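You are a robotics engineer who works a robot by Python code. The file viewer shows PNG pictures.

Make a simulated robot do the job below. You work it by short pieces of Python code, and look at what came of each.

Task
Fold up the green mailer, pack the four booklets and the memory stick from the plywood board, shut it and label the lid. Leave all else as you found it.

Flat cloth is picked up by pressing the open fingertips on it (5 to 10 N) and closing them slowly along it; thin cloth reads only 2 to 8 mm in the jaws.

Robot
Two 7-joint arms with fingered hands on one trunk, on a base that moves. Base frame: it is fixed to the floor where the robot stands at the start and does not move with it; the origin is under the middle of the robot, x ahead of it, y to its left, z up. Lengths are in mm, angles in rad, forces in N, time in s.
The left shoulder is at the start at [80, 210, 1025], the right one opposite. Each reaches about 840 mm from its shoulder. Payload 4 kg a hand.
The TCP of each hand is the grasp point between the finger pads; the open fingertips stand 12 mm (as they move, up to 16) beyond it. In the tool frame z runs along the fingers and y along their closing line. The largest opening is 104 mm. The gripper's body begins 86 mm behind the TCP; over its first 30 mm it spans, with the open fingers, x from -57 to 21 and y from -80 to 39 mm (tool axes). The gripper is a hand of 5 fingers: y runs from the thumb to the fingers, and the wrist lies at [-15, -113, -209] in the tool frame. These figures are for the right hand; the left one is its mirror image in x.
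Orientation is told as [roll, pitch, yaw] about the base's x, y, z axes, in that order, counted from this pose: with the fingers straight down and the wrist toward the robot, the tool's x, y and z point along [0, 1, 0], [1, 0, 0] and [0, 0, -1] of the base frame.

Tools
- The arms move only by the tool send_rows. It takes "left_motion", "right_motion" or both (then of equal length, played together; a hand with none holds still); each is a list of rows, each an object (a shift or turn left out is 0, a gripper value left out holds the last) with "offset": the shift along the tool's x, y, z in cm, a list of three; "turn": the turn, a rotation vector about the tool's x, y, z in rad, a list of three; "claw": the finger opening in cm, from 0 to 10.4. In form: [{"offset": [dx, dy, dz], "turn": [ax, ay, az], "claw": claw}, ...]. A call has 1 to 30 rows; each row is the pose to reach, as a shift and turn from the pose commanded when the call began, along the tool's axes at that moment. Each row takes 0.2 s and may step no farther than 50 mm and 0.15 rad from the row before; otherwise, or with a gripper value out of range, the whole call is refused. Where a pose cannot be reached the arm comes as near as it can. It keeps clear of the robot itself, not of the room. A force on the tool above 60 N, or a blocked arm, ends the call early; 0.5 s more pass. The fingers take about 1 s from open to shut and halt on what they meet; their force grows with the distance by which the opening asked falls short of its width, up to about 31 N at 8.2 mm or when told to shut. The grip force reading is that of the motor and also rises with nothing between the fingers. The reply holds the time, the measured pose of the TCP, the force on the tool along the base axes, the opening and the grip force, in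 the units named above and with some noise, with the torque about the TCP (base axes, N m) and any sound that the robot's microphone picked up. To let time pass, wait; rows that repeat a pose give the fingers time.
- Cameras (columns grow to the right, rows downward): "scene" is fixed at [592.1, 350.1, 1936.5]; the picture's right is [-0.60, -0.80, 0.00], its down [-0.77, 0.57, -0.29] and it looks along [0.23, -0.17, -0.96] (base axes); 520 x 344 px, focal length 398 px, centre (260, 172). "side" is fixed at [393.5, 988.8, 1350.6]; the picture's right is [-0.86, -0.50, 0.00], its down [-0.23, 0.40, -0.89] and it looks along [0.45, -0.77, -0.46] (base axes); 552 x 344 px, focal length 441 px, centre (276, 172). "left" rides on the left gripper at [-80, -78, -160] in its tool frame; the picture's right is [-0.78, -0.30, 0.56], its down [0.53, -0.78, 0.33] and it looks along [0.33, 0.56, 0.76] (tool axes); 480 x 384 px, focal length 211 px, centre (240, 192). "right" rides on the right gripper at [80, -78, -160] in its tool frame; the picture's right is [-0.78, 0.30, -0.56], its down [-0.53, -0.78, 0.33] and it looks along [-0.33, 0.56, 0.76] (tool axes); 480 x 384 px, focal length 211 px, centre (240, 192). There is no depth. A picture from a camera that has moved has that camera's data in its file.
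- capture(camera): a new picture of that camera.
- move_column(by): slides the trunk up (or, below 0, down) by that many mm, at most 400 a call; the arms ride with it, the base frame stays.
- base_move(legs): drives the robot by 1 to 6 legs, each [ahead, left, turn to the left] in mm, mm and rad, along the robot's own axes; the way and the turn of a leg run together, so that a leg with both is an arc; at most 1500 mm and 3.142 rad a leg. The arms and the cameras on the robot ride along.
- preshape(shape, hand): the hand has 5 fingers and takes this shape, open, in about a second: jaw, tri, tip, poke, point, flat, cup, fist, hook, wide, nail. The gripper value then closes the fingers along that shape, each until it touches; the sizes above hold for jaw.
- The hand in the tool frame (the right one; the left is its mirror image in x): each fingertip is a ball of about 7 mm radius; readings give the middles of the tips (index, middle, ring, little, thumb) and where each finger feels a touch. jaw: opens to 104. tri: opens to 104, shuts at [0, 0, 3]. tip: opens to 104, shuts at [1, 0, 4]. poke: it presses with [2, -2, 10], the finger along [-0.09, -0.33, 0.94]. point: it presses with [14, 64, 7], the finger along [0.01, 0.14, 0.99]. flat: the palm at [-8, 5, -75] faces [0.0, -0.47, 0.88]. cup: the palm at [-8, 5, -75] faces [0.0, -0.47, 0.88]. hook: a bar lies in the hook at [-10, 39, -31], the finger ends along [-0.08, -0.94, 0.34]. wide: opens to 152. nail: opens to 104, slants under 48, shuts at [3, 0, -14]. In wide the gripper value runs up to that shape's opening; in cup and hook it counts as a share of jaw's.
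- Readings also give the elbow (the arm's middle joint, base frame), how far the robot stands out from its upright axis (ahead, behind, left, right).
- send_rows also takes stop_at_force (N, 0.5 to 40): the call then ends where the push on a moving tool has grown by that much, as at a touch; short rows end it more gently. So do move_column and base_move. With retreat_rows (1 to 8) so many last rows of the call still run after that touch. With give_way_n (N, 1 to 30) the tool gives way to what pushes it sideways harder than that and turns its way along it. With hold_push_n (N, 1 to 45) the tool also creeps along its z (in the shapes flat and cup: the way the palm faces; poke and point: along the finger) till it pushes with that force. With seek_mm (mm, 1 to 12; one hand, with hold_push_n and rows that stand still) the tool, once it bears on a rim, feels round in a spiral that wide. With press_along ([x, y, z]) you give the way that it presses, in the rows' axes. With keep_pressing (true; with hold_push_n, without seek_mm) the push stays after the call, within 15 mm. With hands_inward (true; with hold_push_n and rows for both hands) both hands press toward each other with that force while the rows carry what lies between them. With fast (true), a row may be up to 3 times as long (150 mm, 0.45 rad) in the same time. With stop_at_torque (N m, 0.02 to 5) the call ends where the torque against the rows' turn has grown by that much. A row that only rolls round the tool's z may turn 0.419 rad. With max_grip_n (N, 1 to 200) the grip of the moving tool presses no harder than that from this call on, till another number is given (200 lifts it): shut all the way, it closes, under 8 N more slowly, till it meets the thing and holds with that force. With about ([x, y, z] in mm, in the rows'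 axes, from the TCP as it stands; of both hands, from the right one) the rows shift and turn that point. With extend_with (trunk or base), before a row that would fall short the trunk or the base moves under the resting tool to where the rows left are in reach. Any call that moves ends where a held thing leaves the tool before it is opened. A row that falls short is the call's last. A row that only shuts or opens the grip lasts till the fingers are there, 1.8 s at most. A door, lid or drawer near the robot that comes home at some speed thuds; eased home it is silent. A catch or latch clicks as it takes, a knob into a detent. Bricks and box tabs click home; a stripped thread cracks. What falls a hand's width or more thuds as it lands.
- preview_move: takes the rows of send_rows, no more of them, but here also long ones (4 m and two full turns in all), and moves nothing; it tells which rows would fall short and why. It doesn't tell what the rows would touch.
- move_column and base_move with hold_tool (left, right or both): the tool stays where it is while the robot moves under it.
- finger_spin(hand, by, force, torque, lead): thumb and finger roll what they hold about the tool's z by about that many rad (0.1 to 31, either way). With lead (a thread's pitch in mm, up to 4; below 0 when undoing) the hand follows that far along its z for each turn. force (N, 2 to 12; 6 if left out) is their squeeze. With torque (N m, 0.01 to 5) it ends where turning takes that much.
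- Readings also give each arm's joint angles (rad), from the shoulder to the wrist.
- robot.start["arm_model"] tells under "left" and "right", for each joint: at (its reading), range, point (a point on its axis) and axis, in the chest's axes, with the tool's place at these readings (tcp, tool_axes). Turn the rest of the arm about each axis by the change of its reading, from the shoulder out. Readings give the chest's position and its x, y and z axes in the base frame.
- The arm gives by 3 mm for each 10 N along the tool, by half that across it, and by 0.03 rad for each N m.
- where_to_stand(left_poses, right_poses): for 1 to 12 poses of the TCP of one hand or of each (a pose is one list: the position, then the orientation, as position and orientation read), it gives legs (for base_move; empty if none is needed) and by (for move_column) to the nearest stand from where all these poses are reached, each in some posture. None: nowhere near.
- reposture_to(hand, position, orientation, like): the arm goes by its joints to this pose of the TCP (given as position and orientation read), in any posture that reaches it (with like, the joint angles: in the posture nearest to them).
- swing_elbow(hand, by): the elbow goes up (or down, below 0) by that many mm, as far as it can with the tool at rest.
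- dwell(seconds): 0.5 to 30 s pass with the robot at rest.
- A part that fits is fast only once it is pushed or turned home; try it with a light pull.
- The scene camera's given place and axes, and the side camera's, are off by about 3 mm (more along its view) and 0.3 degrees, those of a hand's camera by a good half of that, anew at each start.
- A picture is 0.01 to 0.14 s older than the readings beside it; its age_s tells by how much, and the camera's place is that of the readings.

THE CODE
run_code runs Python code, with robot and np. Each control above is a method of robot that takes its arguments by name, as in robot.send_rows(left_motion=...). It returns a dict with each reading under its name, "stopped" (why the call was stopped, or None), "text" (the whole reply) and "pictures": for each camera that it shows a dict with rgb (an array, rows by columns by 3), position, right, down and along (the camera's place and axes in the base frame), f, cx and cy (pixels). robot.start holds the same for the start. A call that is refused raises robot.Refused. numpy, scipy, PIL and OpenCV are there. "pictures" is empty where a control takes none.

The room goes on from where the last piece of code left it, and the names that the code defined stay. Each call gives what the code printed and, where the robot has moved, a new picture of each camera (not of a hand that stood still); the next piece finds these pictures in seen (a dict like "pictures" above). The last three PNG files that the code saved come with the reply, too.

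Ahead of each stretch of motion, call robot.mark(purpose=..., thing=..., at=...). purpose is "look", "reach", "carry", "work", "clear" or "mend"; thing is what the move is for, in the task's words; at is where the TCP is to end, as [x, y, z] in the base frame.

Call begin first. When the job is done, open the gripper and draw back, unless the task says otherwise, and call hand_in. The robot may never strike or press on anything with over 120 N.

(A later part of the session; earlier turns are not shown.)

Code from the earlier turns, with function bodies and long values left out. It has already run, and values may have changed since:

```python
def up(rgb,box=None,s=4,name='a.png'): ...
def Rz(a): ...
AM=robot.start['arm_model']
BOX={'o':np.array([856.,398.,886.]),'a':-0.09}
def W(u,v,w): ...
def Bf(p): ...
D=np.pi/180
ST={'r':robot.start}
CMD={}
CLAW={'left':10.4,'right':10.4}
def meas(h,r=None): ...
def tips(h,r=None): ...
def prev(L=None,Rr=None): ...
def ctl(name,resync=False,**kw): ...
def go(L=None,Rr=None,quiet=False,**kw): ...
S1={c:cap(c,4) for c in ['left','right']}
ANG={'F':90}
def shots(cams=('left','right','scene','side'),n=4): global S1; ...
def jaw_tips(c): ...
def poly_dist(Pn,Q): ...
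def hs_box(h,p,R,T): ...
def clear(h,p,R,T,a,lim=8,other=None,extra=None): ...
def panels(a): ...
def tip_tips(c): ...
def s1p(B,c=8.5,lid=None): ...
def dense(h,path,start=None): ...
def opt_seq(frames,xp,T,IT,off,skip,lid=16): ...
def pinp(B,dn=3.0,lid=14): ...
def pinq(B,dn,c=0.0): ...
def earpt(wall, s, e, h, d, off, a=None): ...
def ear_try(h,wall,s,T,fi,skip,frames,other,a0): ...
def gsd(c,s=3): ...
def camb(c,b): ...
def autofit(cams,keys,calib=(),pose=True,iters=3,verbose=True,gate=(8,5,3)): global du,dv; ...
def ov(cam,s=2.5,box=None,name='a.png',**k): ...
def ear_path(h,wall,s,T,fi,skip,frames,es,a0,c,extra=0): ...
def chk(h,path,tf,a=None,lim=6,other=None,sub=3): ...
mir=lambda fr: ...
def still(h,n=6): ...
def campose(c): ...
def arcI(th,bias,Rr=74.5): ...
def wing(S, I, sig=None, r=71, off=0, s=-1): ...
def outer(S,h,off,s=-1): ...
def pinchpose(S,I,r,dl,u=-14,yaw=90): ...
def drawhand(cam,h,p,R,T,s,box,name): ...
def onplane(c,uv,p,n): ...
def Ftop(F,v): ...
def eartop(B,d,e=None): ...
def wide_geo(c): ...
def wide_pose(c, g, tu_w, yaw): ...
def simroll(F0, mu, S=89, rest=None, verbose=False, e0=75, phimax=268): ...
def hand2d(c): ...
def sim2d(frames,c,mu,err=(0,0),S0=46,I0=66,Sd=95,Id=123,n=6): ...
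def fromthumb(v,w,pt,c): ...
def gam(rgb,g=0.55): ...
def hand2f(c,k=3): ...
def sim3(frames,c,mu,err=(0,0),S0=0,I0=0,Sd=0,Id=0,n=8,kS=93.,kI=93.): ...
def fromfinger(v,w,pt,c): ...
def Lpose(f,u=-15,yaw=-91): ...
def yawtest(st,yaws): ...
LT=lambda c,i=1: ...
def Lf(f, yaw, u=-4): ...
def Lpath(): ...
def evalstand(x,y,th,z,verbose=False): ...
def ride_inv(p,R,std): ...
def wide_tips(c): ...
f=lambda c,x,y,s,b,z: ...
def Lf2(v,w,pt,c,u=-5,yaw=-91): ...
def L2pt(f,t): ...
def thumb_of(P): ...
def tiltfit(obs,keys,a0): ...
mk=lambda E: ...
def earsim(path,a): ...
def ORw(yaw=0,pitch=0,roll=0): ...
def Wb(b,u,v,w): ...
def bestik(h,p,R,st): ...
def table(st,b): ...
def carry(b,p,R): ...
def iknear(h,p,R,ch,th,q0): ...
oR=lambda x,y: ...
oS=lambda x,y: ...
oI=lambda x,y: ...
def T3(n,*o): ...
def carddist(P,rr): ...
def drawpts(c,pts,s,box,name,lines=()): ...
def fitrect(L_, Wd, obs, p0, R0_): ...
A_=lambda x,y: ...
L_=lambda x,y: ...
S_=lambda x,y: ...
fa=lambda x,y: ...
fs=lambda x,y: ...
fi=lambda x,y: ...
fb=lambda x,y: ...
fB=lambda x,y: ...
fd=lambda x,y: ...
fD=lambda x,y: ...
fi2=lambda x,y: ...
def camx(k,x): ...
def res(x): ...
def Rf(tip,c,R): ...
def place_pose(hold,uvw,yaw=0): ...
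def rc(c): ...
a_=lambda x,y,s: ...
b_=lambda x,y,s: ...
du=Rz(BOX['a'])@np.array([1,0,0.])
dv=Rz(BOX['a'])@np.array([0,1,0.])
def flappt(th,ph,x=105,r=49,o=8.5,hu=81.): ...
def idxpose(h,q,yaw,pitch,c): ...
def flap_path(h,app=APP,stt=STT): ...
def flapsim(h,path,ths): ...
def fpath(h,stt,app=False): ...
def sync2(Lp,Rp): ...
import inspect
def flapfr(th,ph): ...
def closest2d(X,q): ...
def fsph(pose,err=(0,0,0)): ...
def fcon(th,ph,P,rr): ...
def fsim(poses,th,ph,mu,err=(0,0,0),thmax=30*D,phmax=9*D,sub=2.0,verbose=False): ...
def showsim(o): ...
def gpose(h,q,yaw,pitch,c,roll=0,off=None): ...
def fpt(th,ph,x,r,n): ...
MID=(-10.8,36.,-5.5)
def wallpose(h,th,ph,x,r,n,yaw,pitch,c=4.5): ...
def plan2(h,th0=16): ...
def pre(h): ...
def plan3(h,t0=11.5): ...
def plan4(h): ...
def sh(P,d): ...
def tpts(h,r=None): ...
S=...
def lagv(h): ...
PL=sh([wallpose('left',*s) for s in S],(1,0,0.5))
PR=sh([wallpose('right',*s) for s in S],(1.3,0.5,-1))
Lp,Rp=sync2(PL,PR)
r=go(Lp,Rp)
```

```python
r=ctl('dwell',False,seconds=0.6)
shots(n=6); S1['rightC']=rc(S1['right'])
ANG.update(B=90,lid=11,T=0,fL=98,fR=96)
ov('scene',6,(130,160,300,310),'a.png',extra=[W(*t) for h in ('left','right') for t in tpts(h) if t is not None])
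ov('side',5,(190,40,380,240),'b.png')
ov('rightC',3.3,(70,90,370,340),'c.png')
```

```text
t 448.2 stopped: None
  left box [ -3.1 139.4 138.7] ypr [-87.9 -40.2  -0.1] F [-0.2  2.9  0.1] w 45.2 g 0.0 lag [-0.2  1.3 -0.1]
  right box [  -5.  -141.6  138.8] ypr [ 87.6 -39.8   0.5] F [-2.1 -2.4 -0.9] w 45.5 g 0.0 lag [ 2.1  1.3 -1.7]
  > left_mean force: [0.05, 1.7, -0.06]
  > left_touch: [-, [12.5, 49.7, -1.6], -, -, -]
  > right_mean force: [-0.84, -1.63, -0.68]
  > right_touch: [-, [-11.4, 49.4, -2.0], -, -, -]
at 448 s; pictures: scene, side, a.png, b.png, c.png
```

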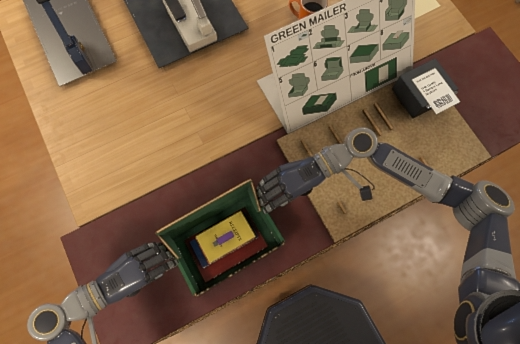

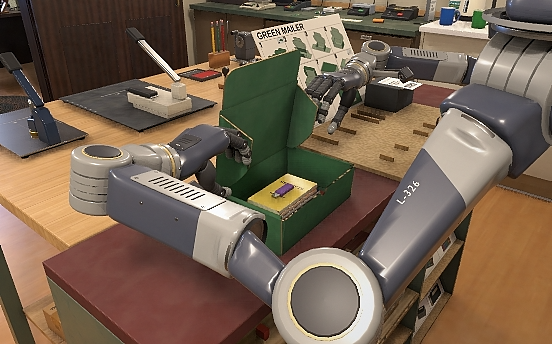

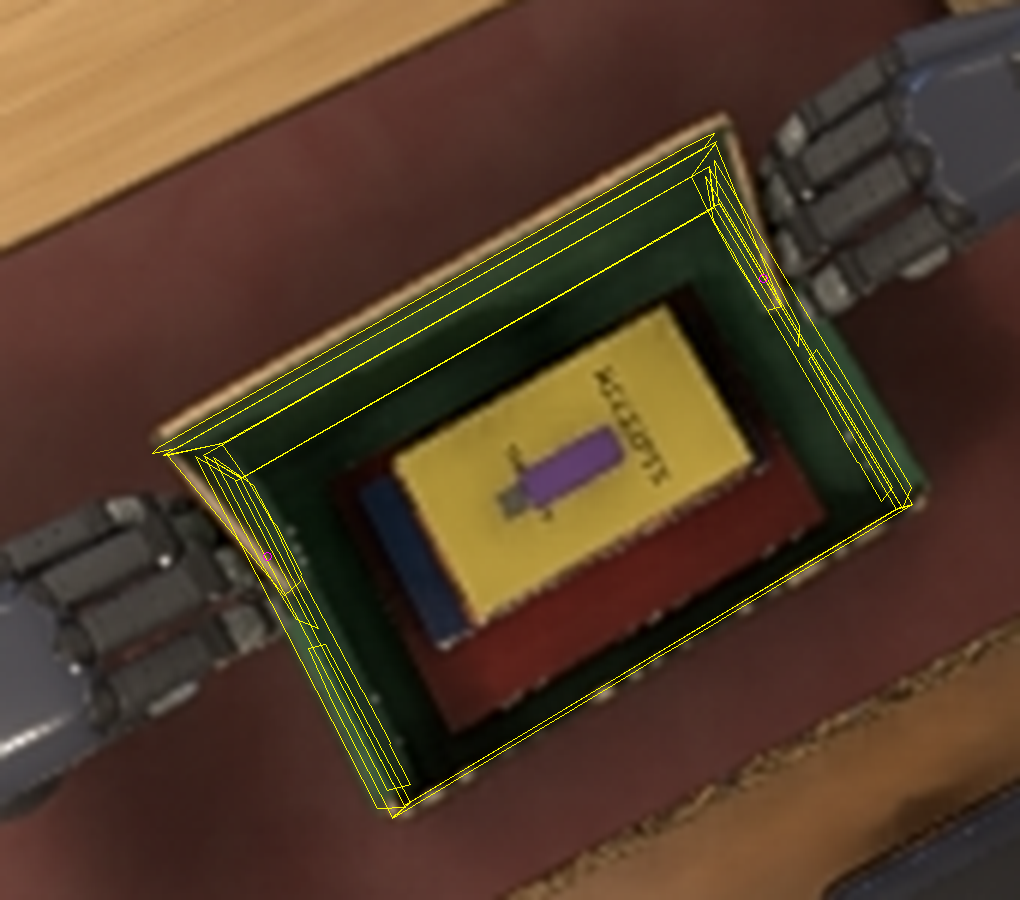

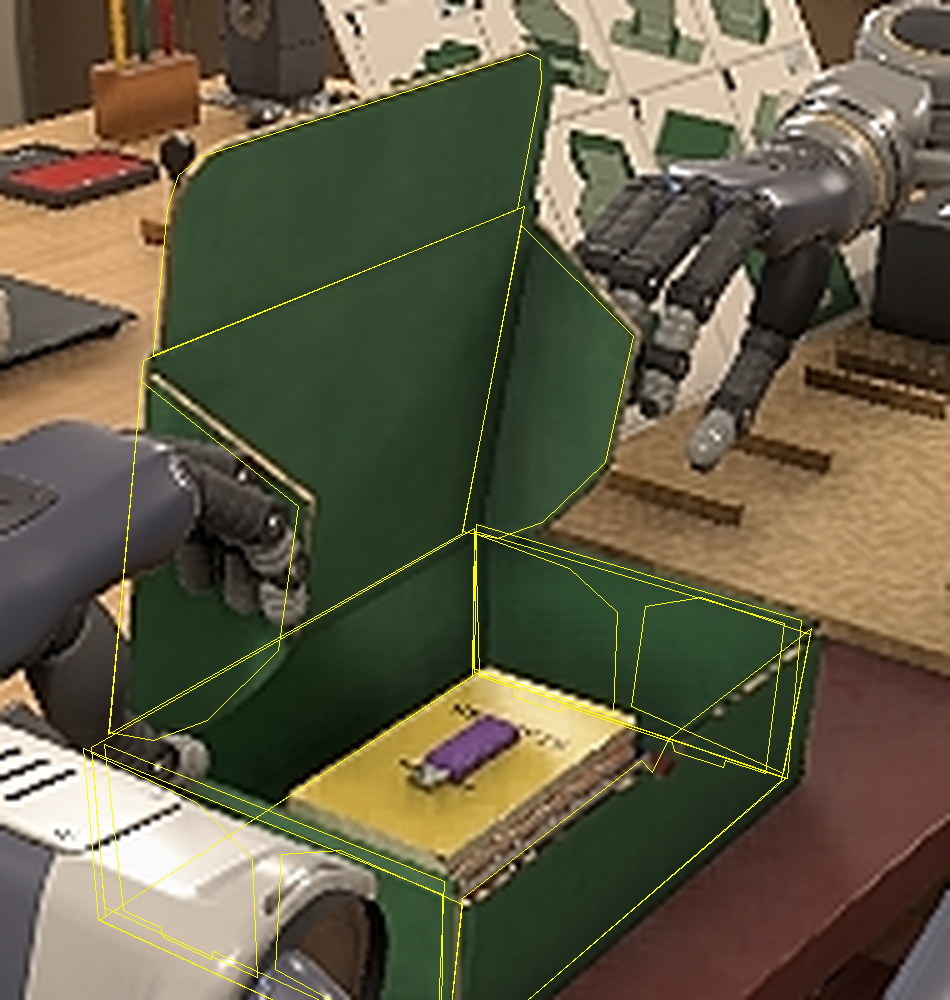

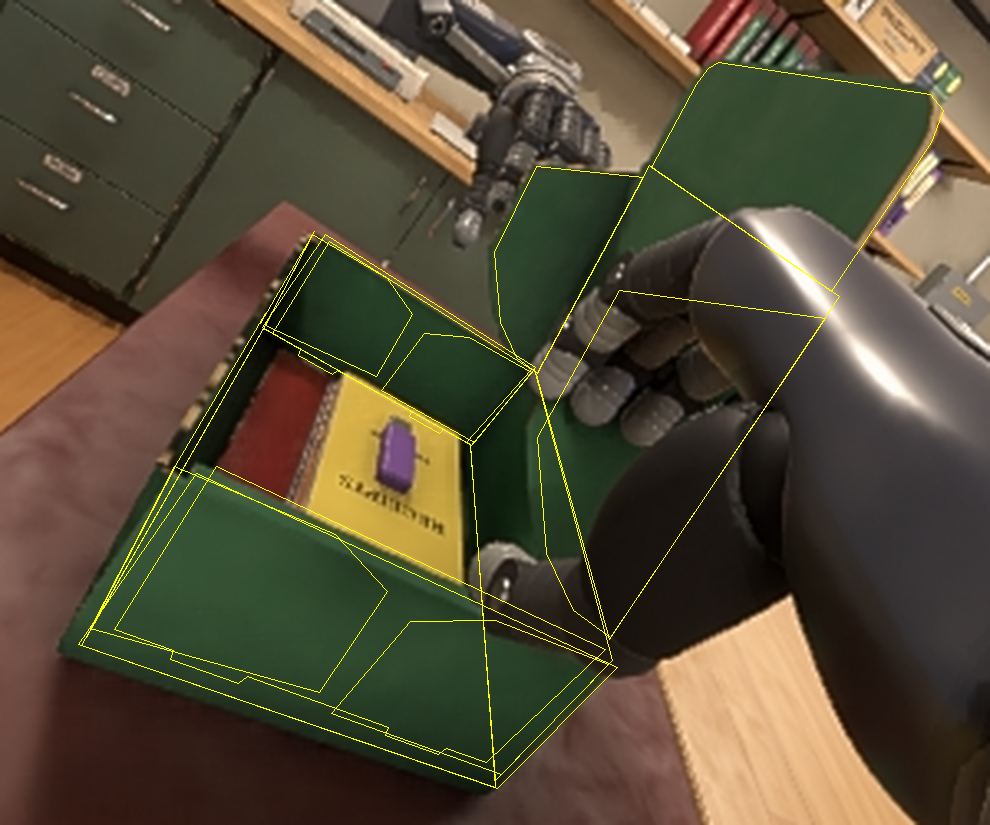

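```python
BOX['o']=BOX['o']-1.6*dv
HG=np.array([79.,75.7])
def arcmove(h,dths,dvs=None):
    t=[x for x in tpts(h) if x is not None][0]; q=np.array([t[0],t[2]])-HG; p,R=CMD[h]; out=[]
    for i,a in enumerate(dths):
        c_,s_=np.cos(a*D),np.sin(a*D); q2=np.array([q[0]*c_-q[1]*s_,q[0]*s_+q[1]*c_]); d_=q2-q
        out.append((p+du*d_[0]+np.array([0,0,d_[1]])+(dv*dvs[i] if dvs is not None else 0),R,CLAW[h]))
    return out
dths=[3,8,14,20,26,31,35,37]
PL=arcmove('left',dths); PR=arcmove('right',dths)
print(Bf(PL[-1][0]),Bf(PR[-1][0]))
a=dict(ANG); a.update(lid=48,fL=97,fR=97)
print(clear('right',*PR[-1][:2],jaw_tips(4.5),a,14)); print(clear('left',*PL[-1][:2],jaw_tips(4.5),a,14))
prev(PL,PR)
robot.mark(purpose='work',thing='lid of the green mailer, flaps going inside',at=PR[-1][0].round().tolist())
r=go(PL,PR)
for h in ('left','right'): print(h,tpts(h))
```

```text
[-47.4 142.3  78.2] [ -46.5 -138.6   75. ]
{'mid2/fR': 2, 'mid3/fR': 2, 'ring3/fR': 2, 'ring2/fR': 2, 'idx2/fR': 4, 'idx3/fR': 4, 'lit3/fR': 8, 'lit2/fR': 8, 'idx3/IR': 8, 'mid3/IR': 8, 'mid3/eFR': 10, 'ring1/fR': 10, 'idx3/SR': 10, 'mid3/SR': 10, 'idx3/eFR': 11, 'ring3/IR': 11, 'mid1/fR': 12, 'ring3/SR': 12}
{'mid2/fL': 6, 'mid3/fL': 6, 'ring3/fL': 6, 'ring2/fL': 6, 'idx2/fL': 8, 'idx3/fL': 8, 'mid3/SL': 11, 'idx3/IL': 11, 'mid3/IL': 11, 'mid3/eFL': 12, 'lit3/fL': 12, 'lit2/fL': 12, 'idx3/SL': 12, 'idx3/eFL': 13, 'ring1/fL': 14}
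every row is in reach
left fingertips at the last pose, as now bent (base frame): [[715.0, 462.0, 976.0], [732.0, 461.0, 976.0], [749.0, 462.0, 979.0], [764.0, 467.0, 989.0], [724.0, 509.0, 937.0]]
right fingertips at the last pose, as now bent (base frame): [[690.0, 234.0, 973.0], [707.0, 232.0, 974.0], [724.0, 227.0, 977.0], [737.0, 219.0, 987.0], [689.0, 187.0, 935.0]]
t 450.3 stopped: None
  left box [-47.5 142.   76.6] ypr [-87.9 -40.2   0. ] F [-0.4 -0.3 -0.9] w 45.2 g 0.0 lag [0.1 0.3 1.6]
  right box [ -47.4 -139.8   74.3] ypr [ 87.4 -40.    0.3] F [ 0.8 -0.3  0.5] w 45.4 g 0.1 lag [0.9 1.2 0.7]
  > left joints allow a turn about the tool's z of: [1.571, -4.712]
  > right joints allow a turn about the tool's z of: [0.873, -2.094]
left []
right []
at 450 s; pictures: scene, right, left, side
```

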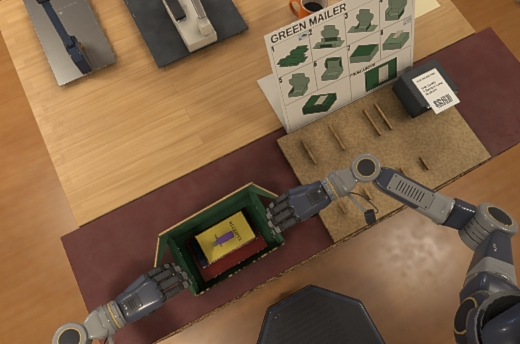

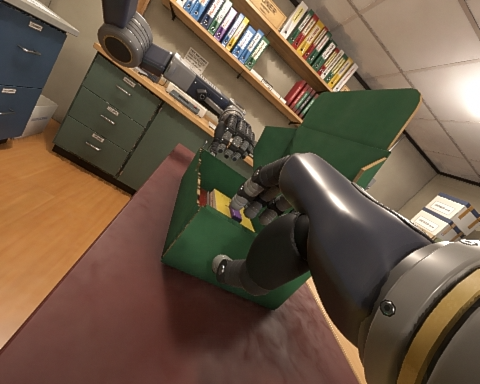

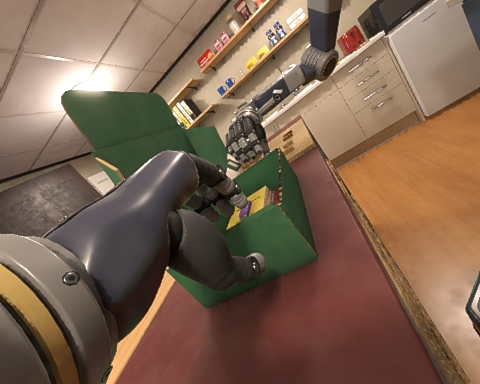

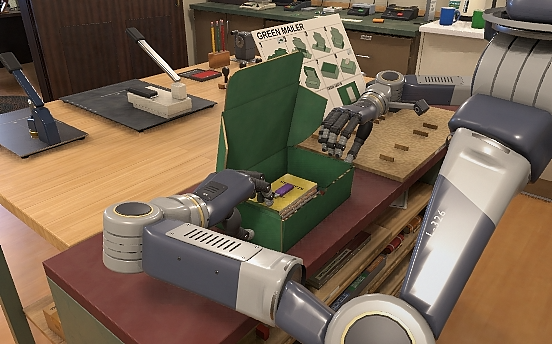

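```python
shots(n=6); S1['rightC']=rc(S1['right'])
ANG.update(B=90,lid=15,T=0,fL=50,fR=50)
autofit(['scene','side','left','rightC'],['lid','T','fL','fR'],(),pose=False,gate=(5,3,2))
ov('scene',6,(130,160,300,310),'a.png')
ov('side',5,(190,40,380,240),'b.png')
up(gam(S1['side']['rgb'],0.6),(205,110,315,210),9,'c.png')
```

```text
[754.6 342.3 881. ] -0.1072 {'lid': 13.3, 'T': 0.2, 'fL': 52.1, 'fR': 52.1} {'scene': 294, 'side': 157, 'left': 199, 'rightC': 173} med 0.62 {}
at 450 s; pictures: a.png, b.png, c.png
```

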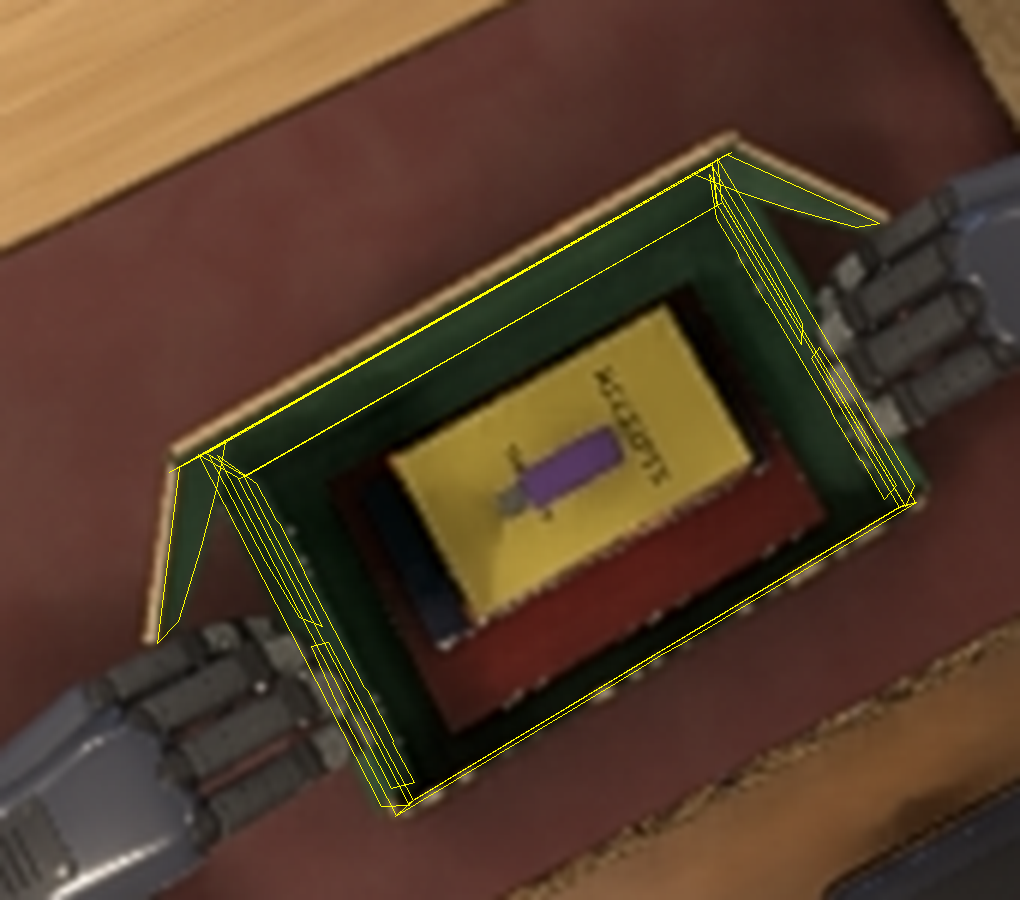

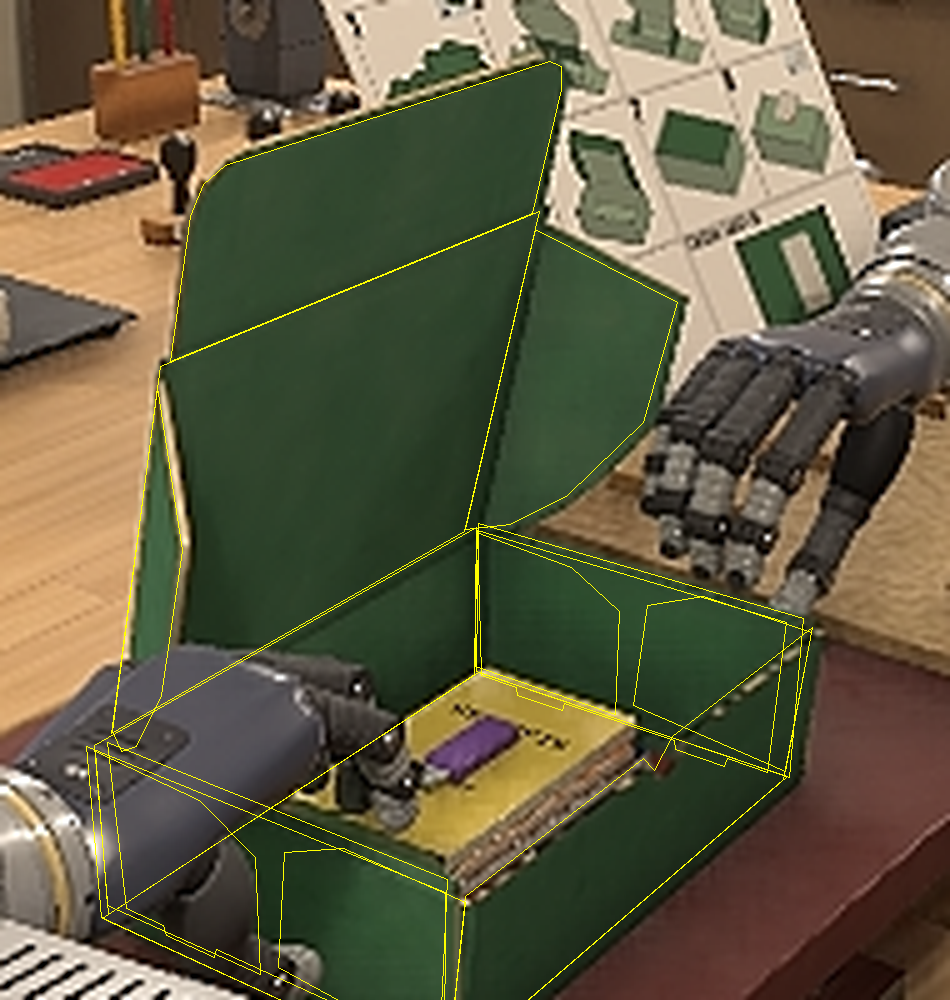

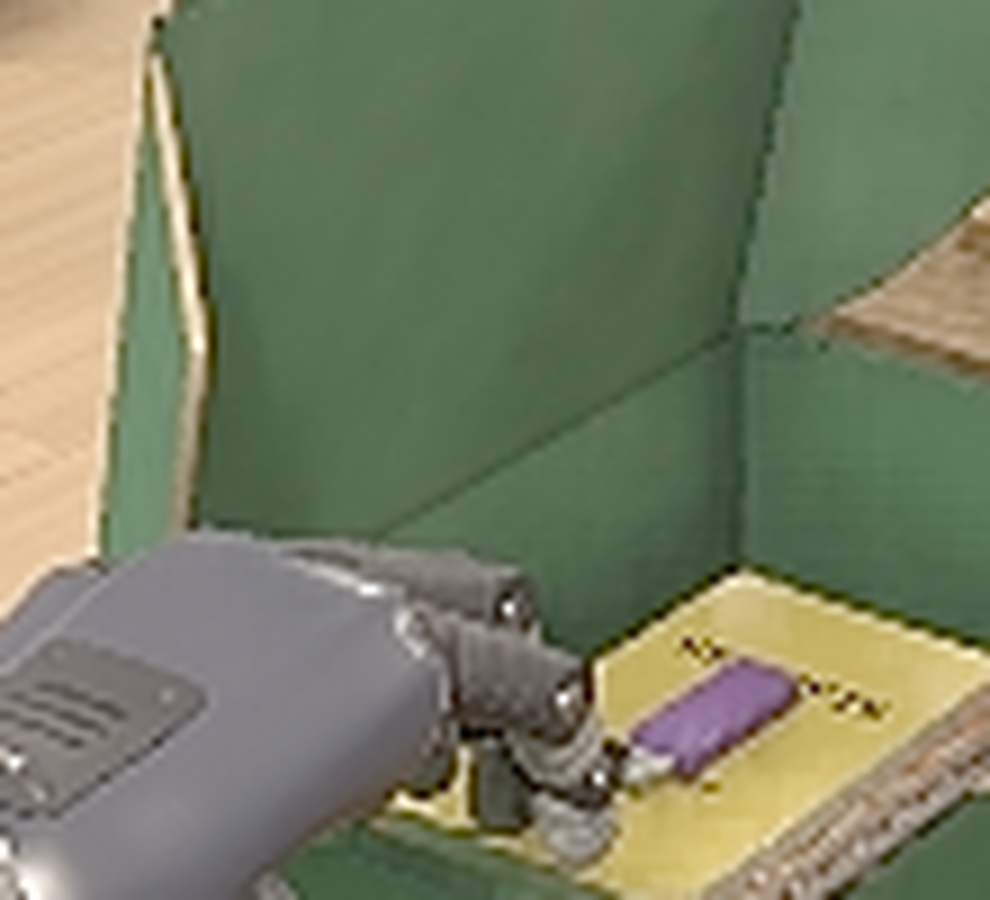

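```python
def angs(th,ph,T=0):
    a=dict(ANG); a.update(B=90,lid=th,fL=ph,fR=ph,T=T); return a
def thpose(h,th,ph,x,r_,yaw,pitch,roll,c,n=9.9):
    return gpose(h,fpt(th,ph,x,r_,n),yaw,pitch,c,roll,jaw_tips(c)[4])
print(panels(ANG).keys())
def parts(h,pose,a,keys):
    names,Pb,rr=hs_box(h,pose[0],pose[1],jaw_tips(pose[2])); PP=panels(a); out={}
    for k in keys:
        d=poly_dist(Pb,PP[k])-rr
        for g,sel in (('f',np.array([n[:2] in('id','mi','ri','li') for n in names])),('t3',names=='th3'),('rest',np.array([n in('th1','th2','palm','wrist','cam') for n in names]))):
            i=np.where(sel)[0][d[sel].argmin()]; out[k,g]=(round(float(d[i]),1),str(names[i]),Pb[i].round())
    return out
for yaw,pitch,roll in [(45,-40,0),(55,-40,0),(45,-55,0),(55,-55,0),(65,-55,0),(55,-55,15),(55,-55,-15),(40,-65,0),(55,-70,0)]:
    for c in (6,8):
        s=f'{yaw} {pitch} {roll} c{c}: '
        for th in (13,50):
            lo,hi=5,70
            for _ in range(9):
                mid=(lo+hi)/2; P=thpose('right',th,95,90,mid,yaw,pitch,roll,c); o=parts('right',P,angs(th,95),['lid','T'])
                names,Pb,rr=hs_box('right',P[0],P[1],jaw_tips(c)); oo,F=flapfr(th*D,0); mm=((Pb-oo)@F[:,2]); sel=np.array([n[:2] in('id','mi','ri','li') for n in names])&(Pb[:,1]>-111)
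                bad=min(o['lid','f'][0],o['T','f'][0])<0.5 or (sel.any() and mm[sel].min()<0)
                if bad: hi=mid
                else: lo=mid
            o=parts('right',thpose('right',th,95,90,lo,yaw,pitch,roll,c),angs(th,95),['lid','T','fR','SR'])
            s+=f"| th{th} r={lo:.0f} lid {o['lid','f'][0]} {o['lid','f'][1]} T {o['T','f'][0]} rest {min(o[k,'rest'][0] for k in ('lid','T','fR','SR'))} "
        print(s)
```

```text
dict_keys(['base', 'F', 'B', 'lid', 'T', 'eFL', 'eBL', 'fL', 'SL', 'IL', 'eFR', 'eBR', 'fR', 'SR', 'IR'])
45 -40 0 c6: | th13 r=14 lid 21.7 idx2 T 0.5 rest 0.8 | th50 r=50 lid 0.5 idx3 T 21.8 rest 11.7 
45 -40 0 c8: | th13 r=17 lid 30.9 idx2 T 0.5 rest -4.1 | th50 r=67 lid 0.6 idx3 T 14.0 rest 3.3 
55 -40 0 c6: | th13 r=13 lid 16.4 idx2 T 0.5 rest 2.9 | th50 r=45 lid 0.6 idx3 T 25.2 rest 14.6 
55 -40 0 c8: | th13 r=15 lid 25.0 idx2 T 0.6 rest -2.6 | th50 r=60 lid 0.5 idx3 T 19.0 rest 10.4 
45 -55 0 c6: | th13 r=13 lid 16.0 idx2 T 0.6 rest 13.9 | th50 r=54 lid 0.6 idx3 T 9.5 rest 9.5 
45 -55 0 c8: | th13 r=15 lid 27.4 idx3 T 0.5 rest 13.4 | th50 r=70 lid 2.3 idx3 T 2.9 rest 0.7 
55 -55 0 c6: | th13 r=11 lid 12.7 idx3 T 0.5 rest 16.8 | th50 r=50 lid 0.5 idx3 T 13.1 rest 13.6 
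55 -55 0 c8: | th13 r=14 lid 21.1 idx3 T 0.5 rest 16.3 | th50 r=67 lid 0.5 idx3 T 5.9 rest 4.5 
65 -55 0 c6: | th13 r=10 lid 7.6 idx3 T 0.5 rest 19.2 | th50 r=45 lid 0.5 idx3 T 16.7 rest 18.1 
65 -55 0 c8: | th13 r=13 lid 14.7 idx3 T 0.6 rest 18.6 | th50 r=61 lid 0.6 idx3 T 11.2 rest 9.8 
55 -55 15 c6: | th13 r=24 lid 0.7 idx3 T 0.6 rest 19.8 | th50 r=50 lid 0.5 idx3 T 22.2 rest 15.3 
55 -55 15 c8: | th13 r=29 lid 6.8 idx3 T 0.6 rest 19.4 | th50 r=67 lid 0.6 idx3 T 15.2 rest 6.7 
55 -55 -15 c6: | th13 r=5 lid 15.7 idx2 T -7.3 rest 13.0 | th50 r=50 lid 0.5 idx3 T 1.5 rest 6.2 
55 -55 -15 c8: | th13 r=5 lid 29.2 idx2 T -8.7 rest 12.2 | th50 r=58 lid 9.5 idx3 T 0.5 rest 0.9 
40 -65 0 c6: | th13 r=12 lid 12.8 idx3 T 0.5 rest 12.4 | th50 r=56 lid 0.5 idx3 T 5.2 rest 4.0 
40 -65 0 c8: | th13 r=16 lid 24.4 idx3 T 0.5 rest 12.4 | th50 r=70 lid 3.7 idx2 T 1.1 rest -3.4 
55 -70 0 c6: | th13 r=10 lid 7.2 idx3 T 0.5 rest 16.9 | th50 r=51 lid 0.6 idx3 T 7.0 rest 7.8 
55 -70 0 c8: | th13 r=14 lid 19.2 idx3 T 0.5 rest 17.1 | th50 r=67 lid 0.5 idx3 T 1.7 rest -0.1
at 450 s; pictures: none, as the robot has not moved
```

```python
r=ST['r']; chest=np.array(r['chest position']); head=r['robot x, y, heading'][2]
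Q0={h:np.array(r[h+'_joint angles']) for h in ('left','right')}
def ikm(h,pose,q0=None):
    qq,e=iknear(h,pose[0],pose[1],chest,head,Q0[h] if q0 is None else q0); lo,hi=np.array(AM[h]['range']).T
    return round(float(e),1),round(float(np.minimum(qq-lo,hi-qq).min()),2)
for c in (6,7):
  for th,xt,oris in [(14,75,[(55,-45,25),(55,-45,35),(65,-50,30),(65,-50,40),(50,-55,30),(70,-40,35)]),(50,85,[(55,-45,0),(65,-50,0),(65,-50,10),(70,-45,10),(75,-50,10)])]:
    for yaw,pitch,roll in oris:
        lo,hi=5,70
        for _ in range(9):
            mid=(lo+hi)/2; P=thpose('right',th,95,xt,mid,yaw,pitch,roll,c); o=parts('right',P,angs(th,95),['lid','T'])
            names,Pb,rr=hs_box('right',P[0],P[1],jaw_tips(c)); oo,F=flapfr(th*D,0); mm=((Pb-oo)@F[:,2]); sel=np.array([n[:2] in('id','mi','ri','li') for n in names])&(Pb[:,1]>-111)
            if min(o['lid','f'][0],o['T','f'][0])<0.5 or (sel.any() and mm[sel].min()<0): hi=mid
            else: lo=mid
        P=thpose('right',th,95,xt,lo,yaw,pitch,roll,c); o=parts('right',P,angs(th,95),['lid','T','fR','SR']); oo,F=flapfr(th*D,0); q=(o['lid','f'][2]*[1,-1,1]-oo)@F
        nrm=P[1].T@dv
        print(c,th,(yaw,pitch,roll),f"r={lo:.0f} lid {o['lid','f'][:2]} at x{q[0]:.0f} v{111+q[1]:.0f} T {o['T','f'][0]} flap-f {o['fR','f'][0]} rest {min(o[k,'rest'][0] for k in ('lid','T','fR','SR'))} n_tool {nrm.round(2)}",ikm('right',P),ikm('left',thpose('left',th,95,xt,lo,yaw,pitch,roll,c)))
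```

```text
6 14 (55, -45, 25) r=28 lid (0.5, 'idx3') at x121 v73 T 10.4 flap-f 14.7 rest 20.4 n_tool [0.3 0.6 0.8] (0.0, 0.5) (0.0, 0.54)
6 14 (55, -45, 35) r=28 lid (0.5, 'idx3') at x122 v74 T 15.2 flap-f 18.6 rest 21.5 n_tool [0.1 0.6 0.8] (0.0, 0.37) (0.0, 0.44)
6 14 (65, -50, 30) r=19 lid (0.5, 'idx3') at x128 v75 T 11.9 flap-f 19.2 rest 22.1 n_tool [0.  0.6 0.8] (0.0, 0.3) (0.0, 0.32)
6 14 (65, -50, 40) r=20 lid (0.5, 'idx3') at x128 v76 T 14.3 flap-f 22.1 rest 22.2 n_tool [-0.1  0.6  0.8] (0.0, 0.21) (0.0, 0.13)
6 14 (50, -55, 30) r=28 lid (0.5, 'idx3') at x129 v84 T 6.5 flap-f 8.9 rest 21.2 n_tool [0.2 0.4 0.9] (0.0, 0.4) (0.0, 0.44)
6 14 (70, -40, 35) r=17 lid (0.5, 'idx3') at x120 v66 T 19.7 flap-f 31.6 rest 21.0 n_tool [-0.1  0.7  0.7] (0.0, 0.3) (0.0, 0.18)
6 50 (55, -45, 0) r=47 lid (0.5, 'idx3') at x98 v70 T 20.7 flap-f 21.4 rest 15.3 n_tool [0.6 0.6 0.6] (0.0, 0.71) (0.0, 0.25)
6 50 (65, -50, 0) r=44 lid (0.6, 'idx3') at x110 v71 T 20.5 flap-f 20.9 rest 18.1 n_tool [0.4 0.6 0.7] (0.0, 0.81) (0.0, 0.38)
6 50 (65, -50, 10) r=44 lid (0.6, 'idx3') at x110 v71 T 27.5 flap-f 25.5 rest 19.0 n_tool [0.3 0.6 0.8] (0.0, 0.65) (0.0, 0.51)
6 50 (70, -45, 10) r=39 lid (0.5, 'idx3') at x110 v66 T 30.8 flap-f 32.1 rest 19.9 n_tool [0.2 0.7 0.7] (0.0, 0.63) (0.0, 0.56)
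6 50 (75, -50, 10) r=39 lid (0.5, 'idx3') at x117 v70 T 26.1 flap-f 29.0 rest 21.1 n_tool [0.1 0.6 0.8] (0.0, 0.53) (0.0, 0.46)
7 14 (55, -45, 25) r=34 lid (0.5, 'idx3') at x127 v67 T 8.3 flap-f 16.8 rest 20.1 n_tool [0.3 0.6 0.8] (0.0, 0.5) (0.0, 0.55)
7 14 (55, -45, 35) r=34 lid (0.5, 'idx3') at x127 v68 T 12.2 flap-f 19.5 rest 21.2 n_tool [0.1 0.6 0.8] (0.0, 0.37) (0.0, 0.45)
7 14 (65, -50, 30) r=24 lid (0.5, 'idx3') at x134 v69 T 8.8 flap-f 22.7 rest 21.7 n_tool [0.  0.6 0.8] (0.0, 0.3) (0.0, 0.34)
7 14 (65, -50, 40) r=24 lid (0.5, 'idx3') at x135 v70 T 10.3 flap-f 25.1 rest 21.9 n_tool [-0.1  0.6  0.8] (0.0, 0.21) (0.0, 0.15)
7 14 (50, -55, 30) r=33 lid (0.5, 'idx3') at x137 v79 T 4.9 flap-f 12.3 rest 21.1 n_tool [0.2 0.4 0.9] (0.0, 0.41) (0.0, 0.44)
7 14 (70, -40, 35) r=21 lid (0.5, 'idx3') at x125 v58 T 16.1 flap-f 33.5 rest 20.4 n_tool [-0.1  0.7  0.7] (0.0, 0.3) (0.0, 0.2)
7 50 (55, -45, 0) r=55 lid (0.6, 'idx3') at x100 v64 T 17.5 flap-f 19.7 rest 11.6 n_tool [0.6 0.6 0.6] (0.0, 0.7) (0.0, 0.24)
7 50 (65, -50, 0) r=51 lid (0.5, 'idx3') at x112 v64 T 17.6 flap-f 19.4 rest 13.9 n_tool [0.4 0.6 0.7] (0.0, 0.82) (0.0, 0.36)
7 50 (65, -50, 10) r=52 lid (0.5, 'idx3') at x113 v65 T 24.4 flap-f 23.6 rest 14.8 n_tool [0.3 0.6 0.8] (0.0, 0.66) (0.0, 0.5)
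7 50 (70, -45, 10) r=46 lid (0.5, 'idx3') at x112 v59 T 28.5 flap-f 31.1 rest 19.4 n_tool [0.2 0.7 0.7] (0.0, 0.64) (0.0, 0.57)
7 50 (75, -50, 10) r=46 lid (0.5, 'idx3') at x120 v63 T 23.2 flap-f 28.4 rest 19.7 n_tool [0.1 0.6 0.8] (0.0, 0.54) (0.0, 0.46)
at 450 s; pictures: none, as the robot has not moved
```

```python
def appr(h):
    P=[gpose(h,(-42,140,125),84,-40,5.2,2),gpose(h,(-25,162,175),76,-42,6.2,8),gpose(h,(15,165,212),67,-44,7,15),gpose(h,(58,145,218),59,-45,7,20),
       thpose(h,13.3,52,80,36,55,-45,22,7,n=22)]
    return P
def fold2(h):
    return [thpose(h,13.3,52,77,35,55,-45,22,7,n=11)]+[thpose(h,13.5,f,76,r_,55,-45,22,7,n=10) for f,r_ in ((64,34),(76,33),(87,32),(96,32))]
for h in ('left','right'):
    print(h,chk(h,appr(h),jaw_tips,ANG,14))
    print([ikm(h,P) for P in appr(h)+fold2(h)])
for P,f in zip(fold2('right'),(52,64,76,87,96)):
    print(f,Bf(P[0]+P[1]@jaw_tips(7)[0]),Bf(P[0]+P[1]@jaw_tips(7)[4]),clear('right',P[0],P[1],jaw_tips(7),angs(13.4,f),14))
```

```text
left {'lit2/fL': (-4, 0), 'lit3/fL': (-3, 0), 'lit1/fL': (-1, 0), 'ring2/fL': (1, 1), 'ring3/fL': (1, 1), 'mid3/fL': (5, 2), 'ring1/fL': (7, 0), 'idx3/fL': (9, 2), 'mid2/fL': (10, 1), 'th3/fL': (13, 4)}
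[(0.0, 0.28), (0.0, 0.27), (0.0, 0.32), (0.0, 0.44), (0.0, 0.53), (0.0, 0.55), (0.0, 0.56), (0.0, 0.57), (0.0, 0.57), (0.0, 0.58)]
right {'lit2/fR': (-4, 0), 'lit3/fR': (-3, 0), 'lit1/fR': (-2, 0), 'ring2/fR': (1, 1), 'ring3/fR': (1, 1), 'mid3/fR': (6, 2), 'ring1/fR': (7, 0), 'idx3/fR': (9, 2), 'mid2/fR': (10, 1), 'th3/fR': (13, 4)}
[(0.0, 0.63), (0.0, 0.55), (0.0, 0.48), (0.0, 0.47), (0.0, 0.5), (0.0, 0.51), (0.0, 0.52), (0.0, 0.53), (0.0, 0.54), (0.0, 0.54)]
52 [ 70.6 -90.  206. ] [  42.  -141.2  145.8] {'th3/fR': 2, 'th2/fR': 12, 'idx3/lid': 14}
64 [ 65.4 -83.7 203.7] [  36.8 -134.9  143.5] {'th3/fR': 1, 'idx3/lid': 8, 'idx2/lid': 13}
76 [ 62.1 -77.5 202.9] [  33.5 -128.7  142.7] {'th3/fR': 1, 'idx3/lid': 5, 'idx2/lid': 10, 'idx2/T': 11, 'idx1/T': 11, 'idx1/lid': 13, 'idx3/T': 13}
87 [ 60.3 -71.5 202.4] [  31.7 -122.7  142.3] {'th3/fR': 1, 'idx3/lid': 3, 'idx2/lid': 8, 'idx2/T': 9, 'idx1/T': 9, 'idx1/lid': 11, 'idx3/T': 11}
96 [ 58.9 -66.4 202.1] [  30.3 -117.6  141.9] {'th3/fR': 1, 'idx3/lid': 2, 'idx2/lid': 6, 'idx1/T': 6, 'idx2/T': 7, 'idx1/lid': 10, 'idx3/T': 10}
at 450 s; pictures: none, as the robot has not moved
```

```python
def appr(h):
    return [gpose(h,(-62,136,116),84,-40,5.0,2),gpose(h,(-60,158,152),79,-41,5.6,6),gpose(h,(-42,170,192),73,-42,6.3,10),gpose(h,(-5,168,218),67,-44,7,14),gpose(h,(36,156,224),62,-45,7,18),gpose(h,(66,130,217),58,-45,7,21),
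       thpose(h,13.3,52,79,36,55,-45,22,7,n=20)]
for h in ('left','right'):
    print(h,chk(h,appr(h),jaw_tips,ANG,14))
Lp,Rp=sync2(appr('left')+fold2('left'),appr('right')+fold2('right')); print(len(Lp))
_=prev(Lp,Rp)
```

```text
left {'lit2/fL': (7, 0), 'lit1/fL': (7, 0), 'th3/fL': (11, 6), 'lit3/fL': (13, 1)}
right {'lit1/fR': (6, 0), 'lit2/fR': (8, 0), 'th3/fR': (11, 6), 'lit3/fR': (13, 1)}
12
every row is in reach
left fingertips at the last pose, as now bent (base frame): [[816.0, 407.0, 1075.0], [832.0, 411.0, 1070.0], [848.0, 417.0, 1068.0], [863.0, 428.0, 1074.0], [801.0, 447.0, 1031.0]]
right fingertips at the last pose, as now bent (base frame): [[800.0, 262.0, 1075.0], [815.0, 255.0, 1070.0], [830.0, 246.0, 1069.0], [841.0, 232.0, 1074.0], [777.0, 227.0, 1032.0]]
at 450 s; pictures: scene, side
```

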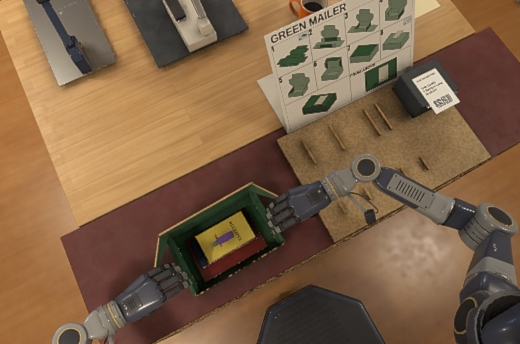

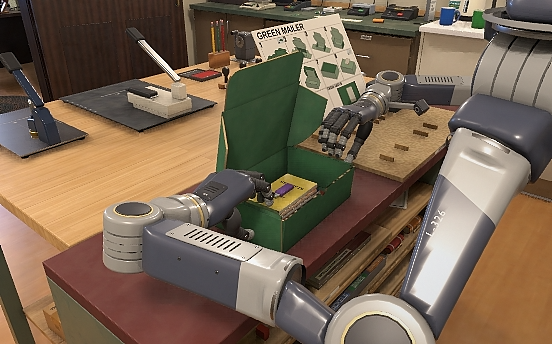

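```python
Lp,Rp=sync2(appr('left'),appr('right'))
robot.mark(purpose='mend',thing='lid flaps of the green mailer',at=Rp[-1][0].round().tolist())
r=go(Lp,Rp)
for h in ('left','right'): print(h,r[h+'_fingertips'],[Bf(t) for t in tips(h)[[0,4]]])
print(jaw_tips(7).round(1))
```

```text
t 452.3 stopped: None
  left box [ 61.8 125.4 181.6] ypr [-54.8 -45.  -22.5] F [-0.  -0.5 -0.2] w 70.2 g 0.1 lag [ 1.3  0.9 -1.4]
  right box [  65.1 -127.5  182. ] ypr [ 54.3 -44.8  22.5] F [-0.  -0.7 -0.2] w 68.9 g 0.1 lag [-1.9  1.2 -1.8]
  > left joints allow a turn about the tool's z of: [0.873, -1.745]
  > right joints allow a turn about the tool's z of: [0.873, -2.094]
left [[-6.7, 42.8, 4.5], [11.2, 42.2, 3.9], [27.9, 43.3, 0.6], [43.0, 44.1, -12.4], [-0.4, -43.5, 3.0]] [array([ 73.4,  95.2, 210.8]), array([ 43.9, 148.1, 149. ])]
right [[6.0, 40.5, 4.4], [-11.0, 42.8, 4.2], [-28.4, 41.7, 0.2], [-42.6, 44.9, -13.4], [-0.4, -43.2, 3.2]] [array([ 76.7, -98.9, 209.3]), array([  47.8, -150.1,  149.4])]
[[  6.   41.7   3.3]
 [-11.   42.    4. ]
 [-27.3  42.6   0. ]
 [-42.7  41.6 -16.7]
 [  0.  -42.1   2.3]]
at 452 s; pictures: scene, right, left, side
```

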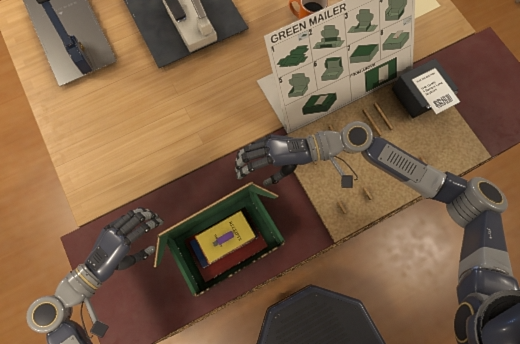

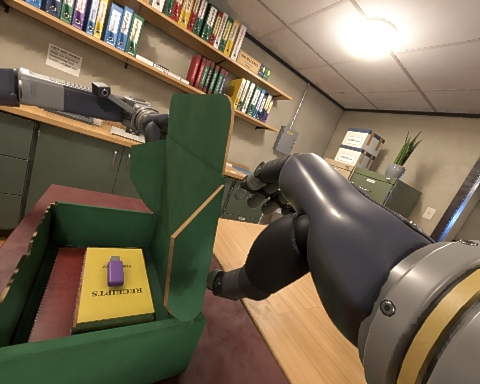

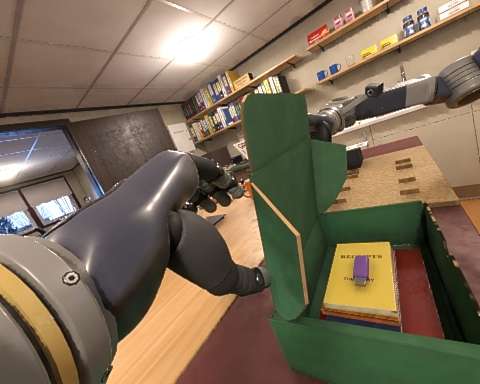

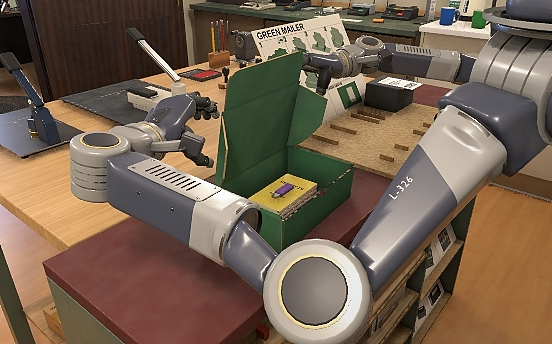

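```python
shots(n=6); S1['rightC']=rc(S1['right'])
up(gam(S1['right']['rgb'],0.6),(140,260,240,350),10,'a.png')
up(gam(S1['left']['rgb'],0.6),(240,260,340,350),10,'b.png')
ov('left',3,(180,70,480,384),'c.png')
```

```text
at 452 s; pictures: a.png, b.png, c.png
```

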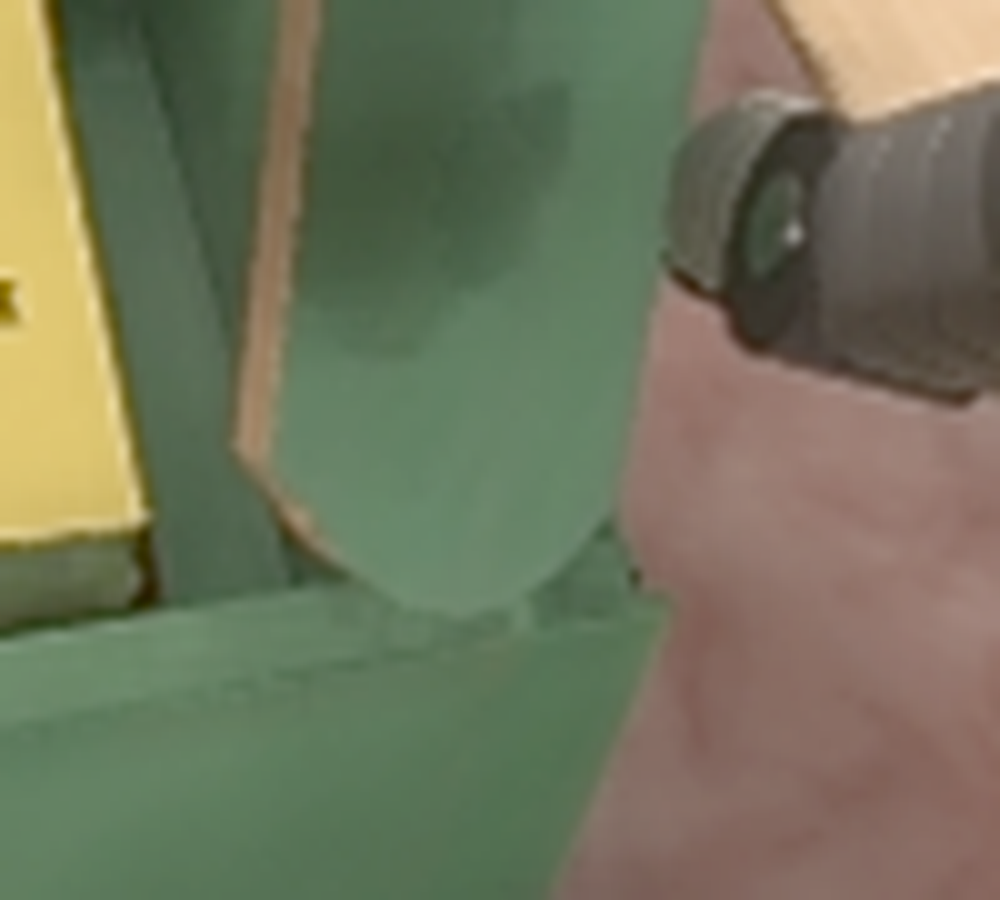

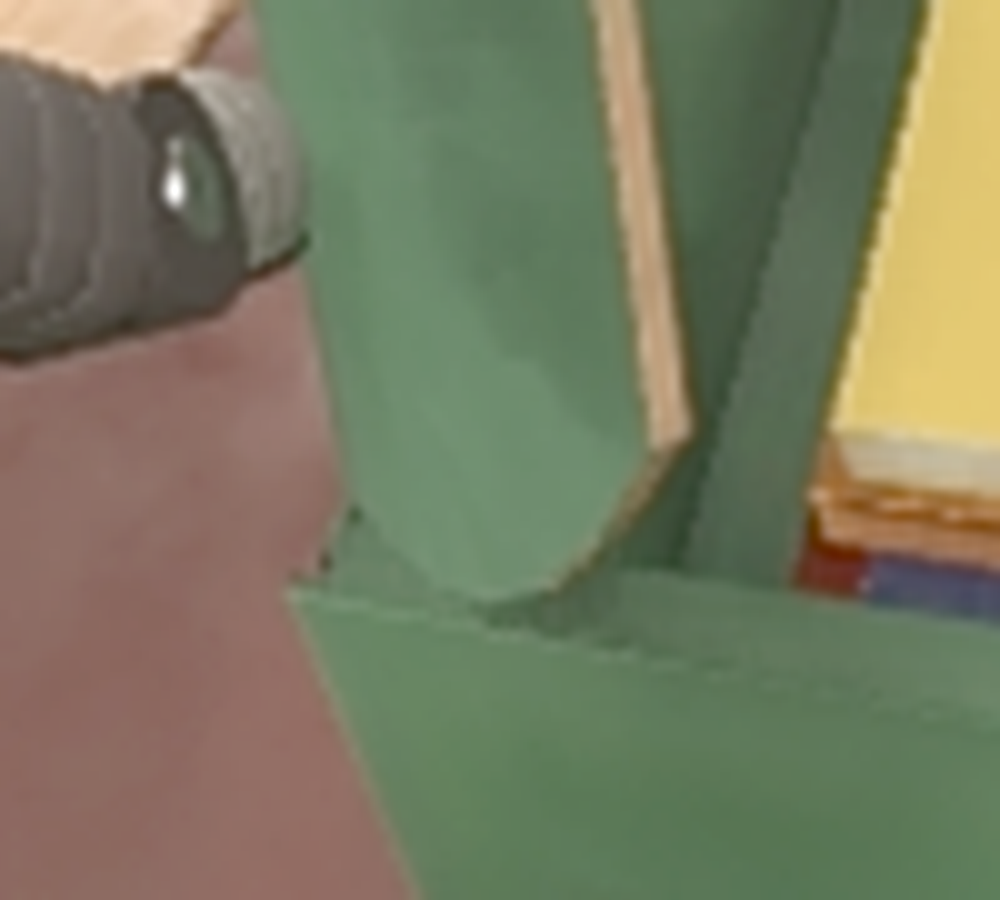

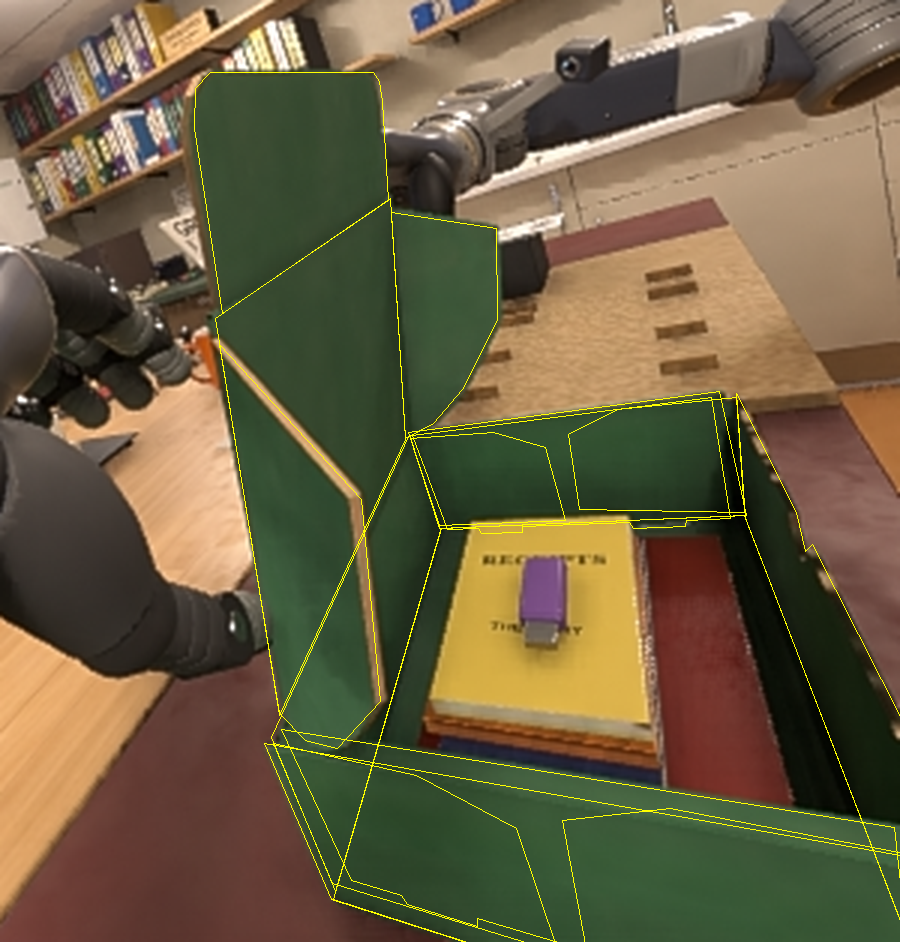

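```python
Lp,Rp=sync2(sh(fold2('left'),(0,0,0)),sh(fold2('right'),(0,0.8,0)))
robot.mark(purpose='work',thing='lid flaps of the green mailer',at=Rp[-1][0].round().tolist())
r=go(Lp,Rp)
for h in ('left','right'): print(h,tpts(h),[Bf(t) for t in tips(h)[[0,4]]])
shots(n=4); S1['rightC']=rc(S1['right'])
ANG.update(lid=14,fL=96,fR=96)
ov('scene',6,(130,150,300,300),'a.png')
ov('left',3,(180,70,480,384),'b.png')
ov('rightC',3,(0,70,300,384),'c.png')
```

```text
t 453.8 stopped: None
  left box [ 48.9  93.9 174. ] ypr [-54.9 -44.9 -22.2] F [ 0.4  3.3 -0.6] w 70.0 g 0.1 lag [-1.7  1.  -0.8]
  right box [ 47.3 -96.6 174.2] ypr [ 54.6 -44.6  22.2] F [ 0.8 -2.8  0. ] w 71.1 g 0.0 lag [-0.   2.5 -1. ]
  > left_touch: [-, -, -, -, [-0.9, -40.7, 7.3]]
  > right_touch: [-, -, -, -, [1.3, -40.1, 7.4]]
  > left joints allow a turn about the tool's z of: [1.745, -1.571]
  > right joints allow a turn about the tool's z of: [0.873, -2.269]
left [None, None, None, None, array([ 32. , 111.7, 140.7])] [array([ 60.5,  63.6, 203.1]), array([ 31.5, 118.7, 140. ])]
right [None, None, None, None, array([  30. , -114. ,  141.5])] [array([ 58.9, -67.9, 201.3]), array([  31. , -119.6,  141.4])]
at 454 s; pictures: scene, right, left, side, a.png, b.png, c.png
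```

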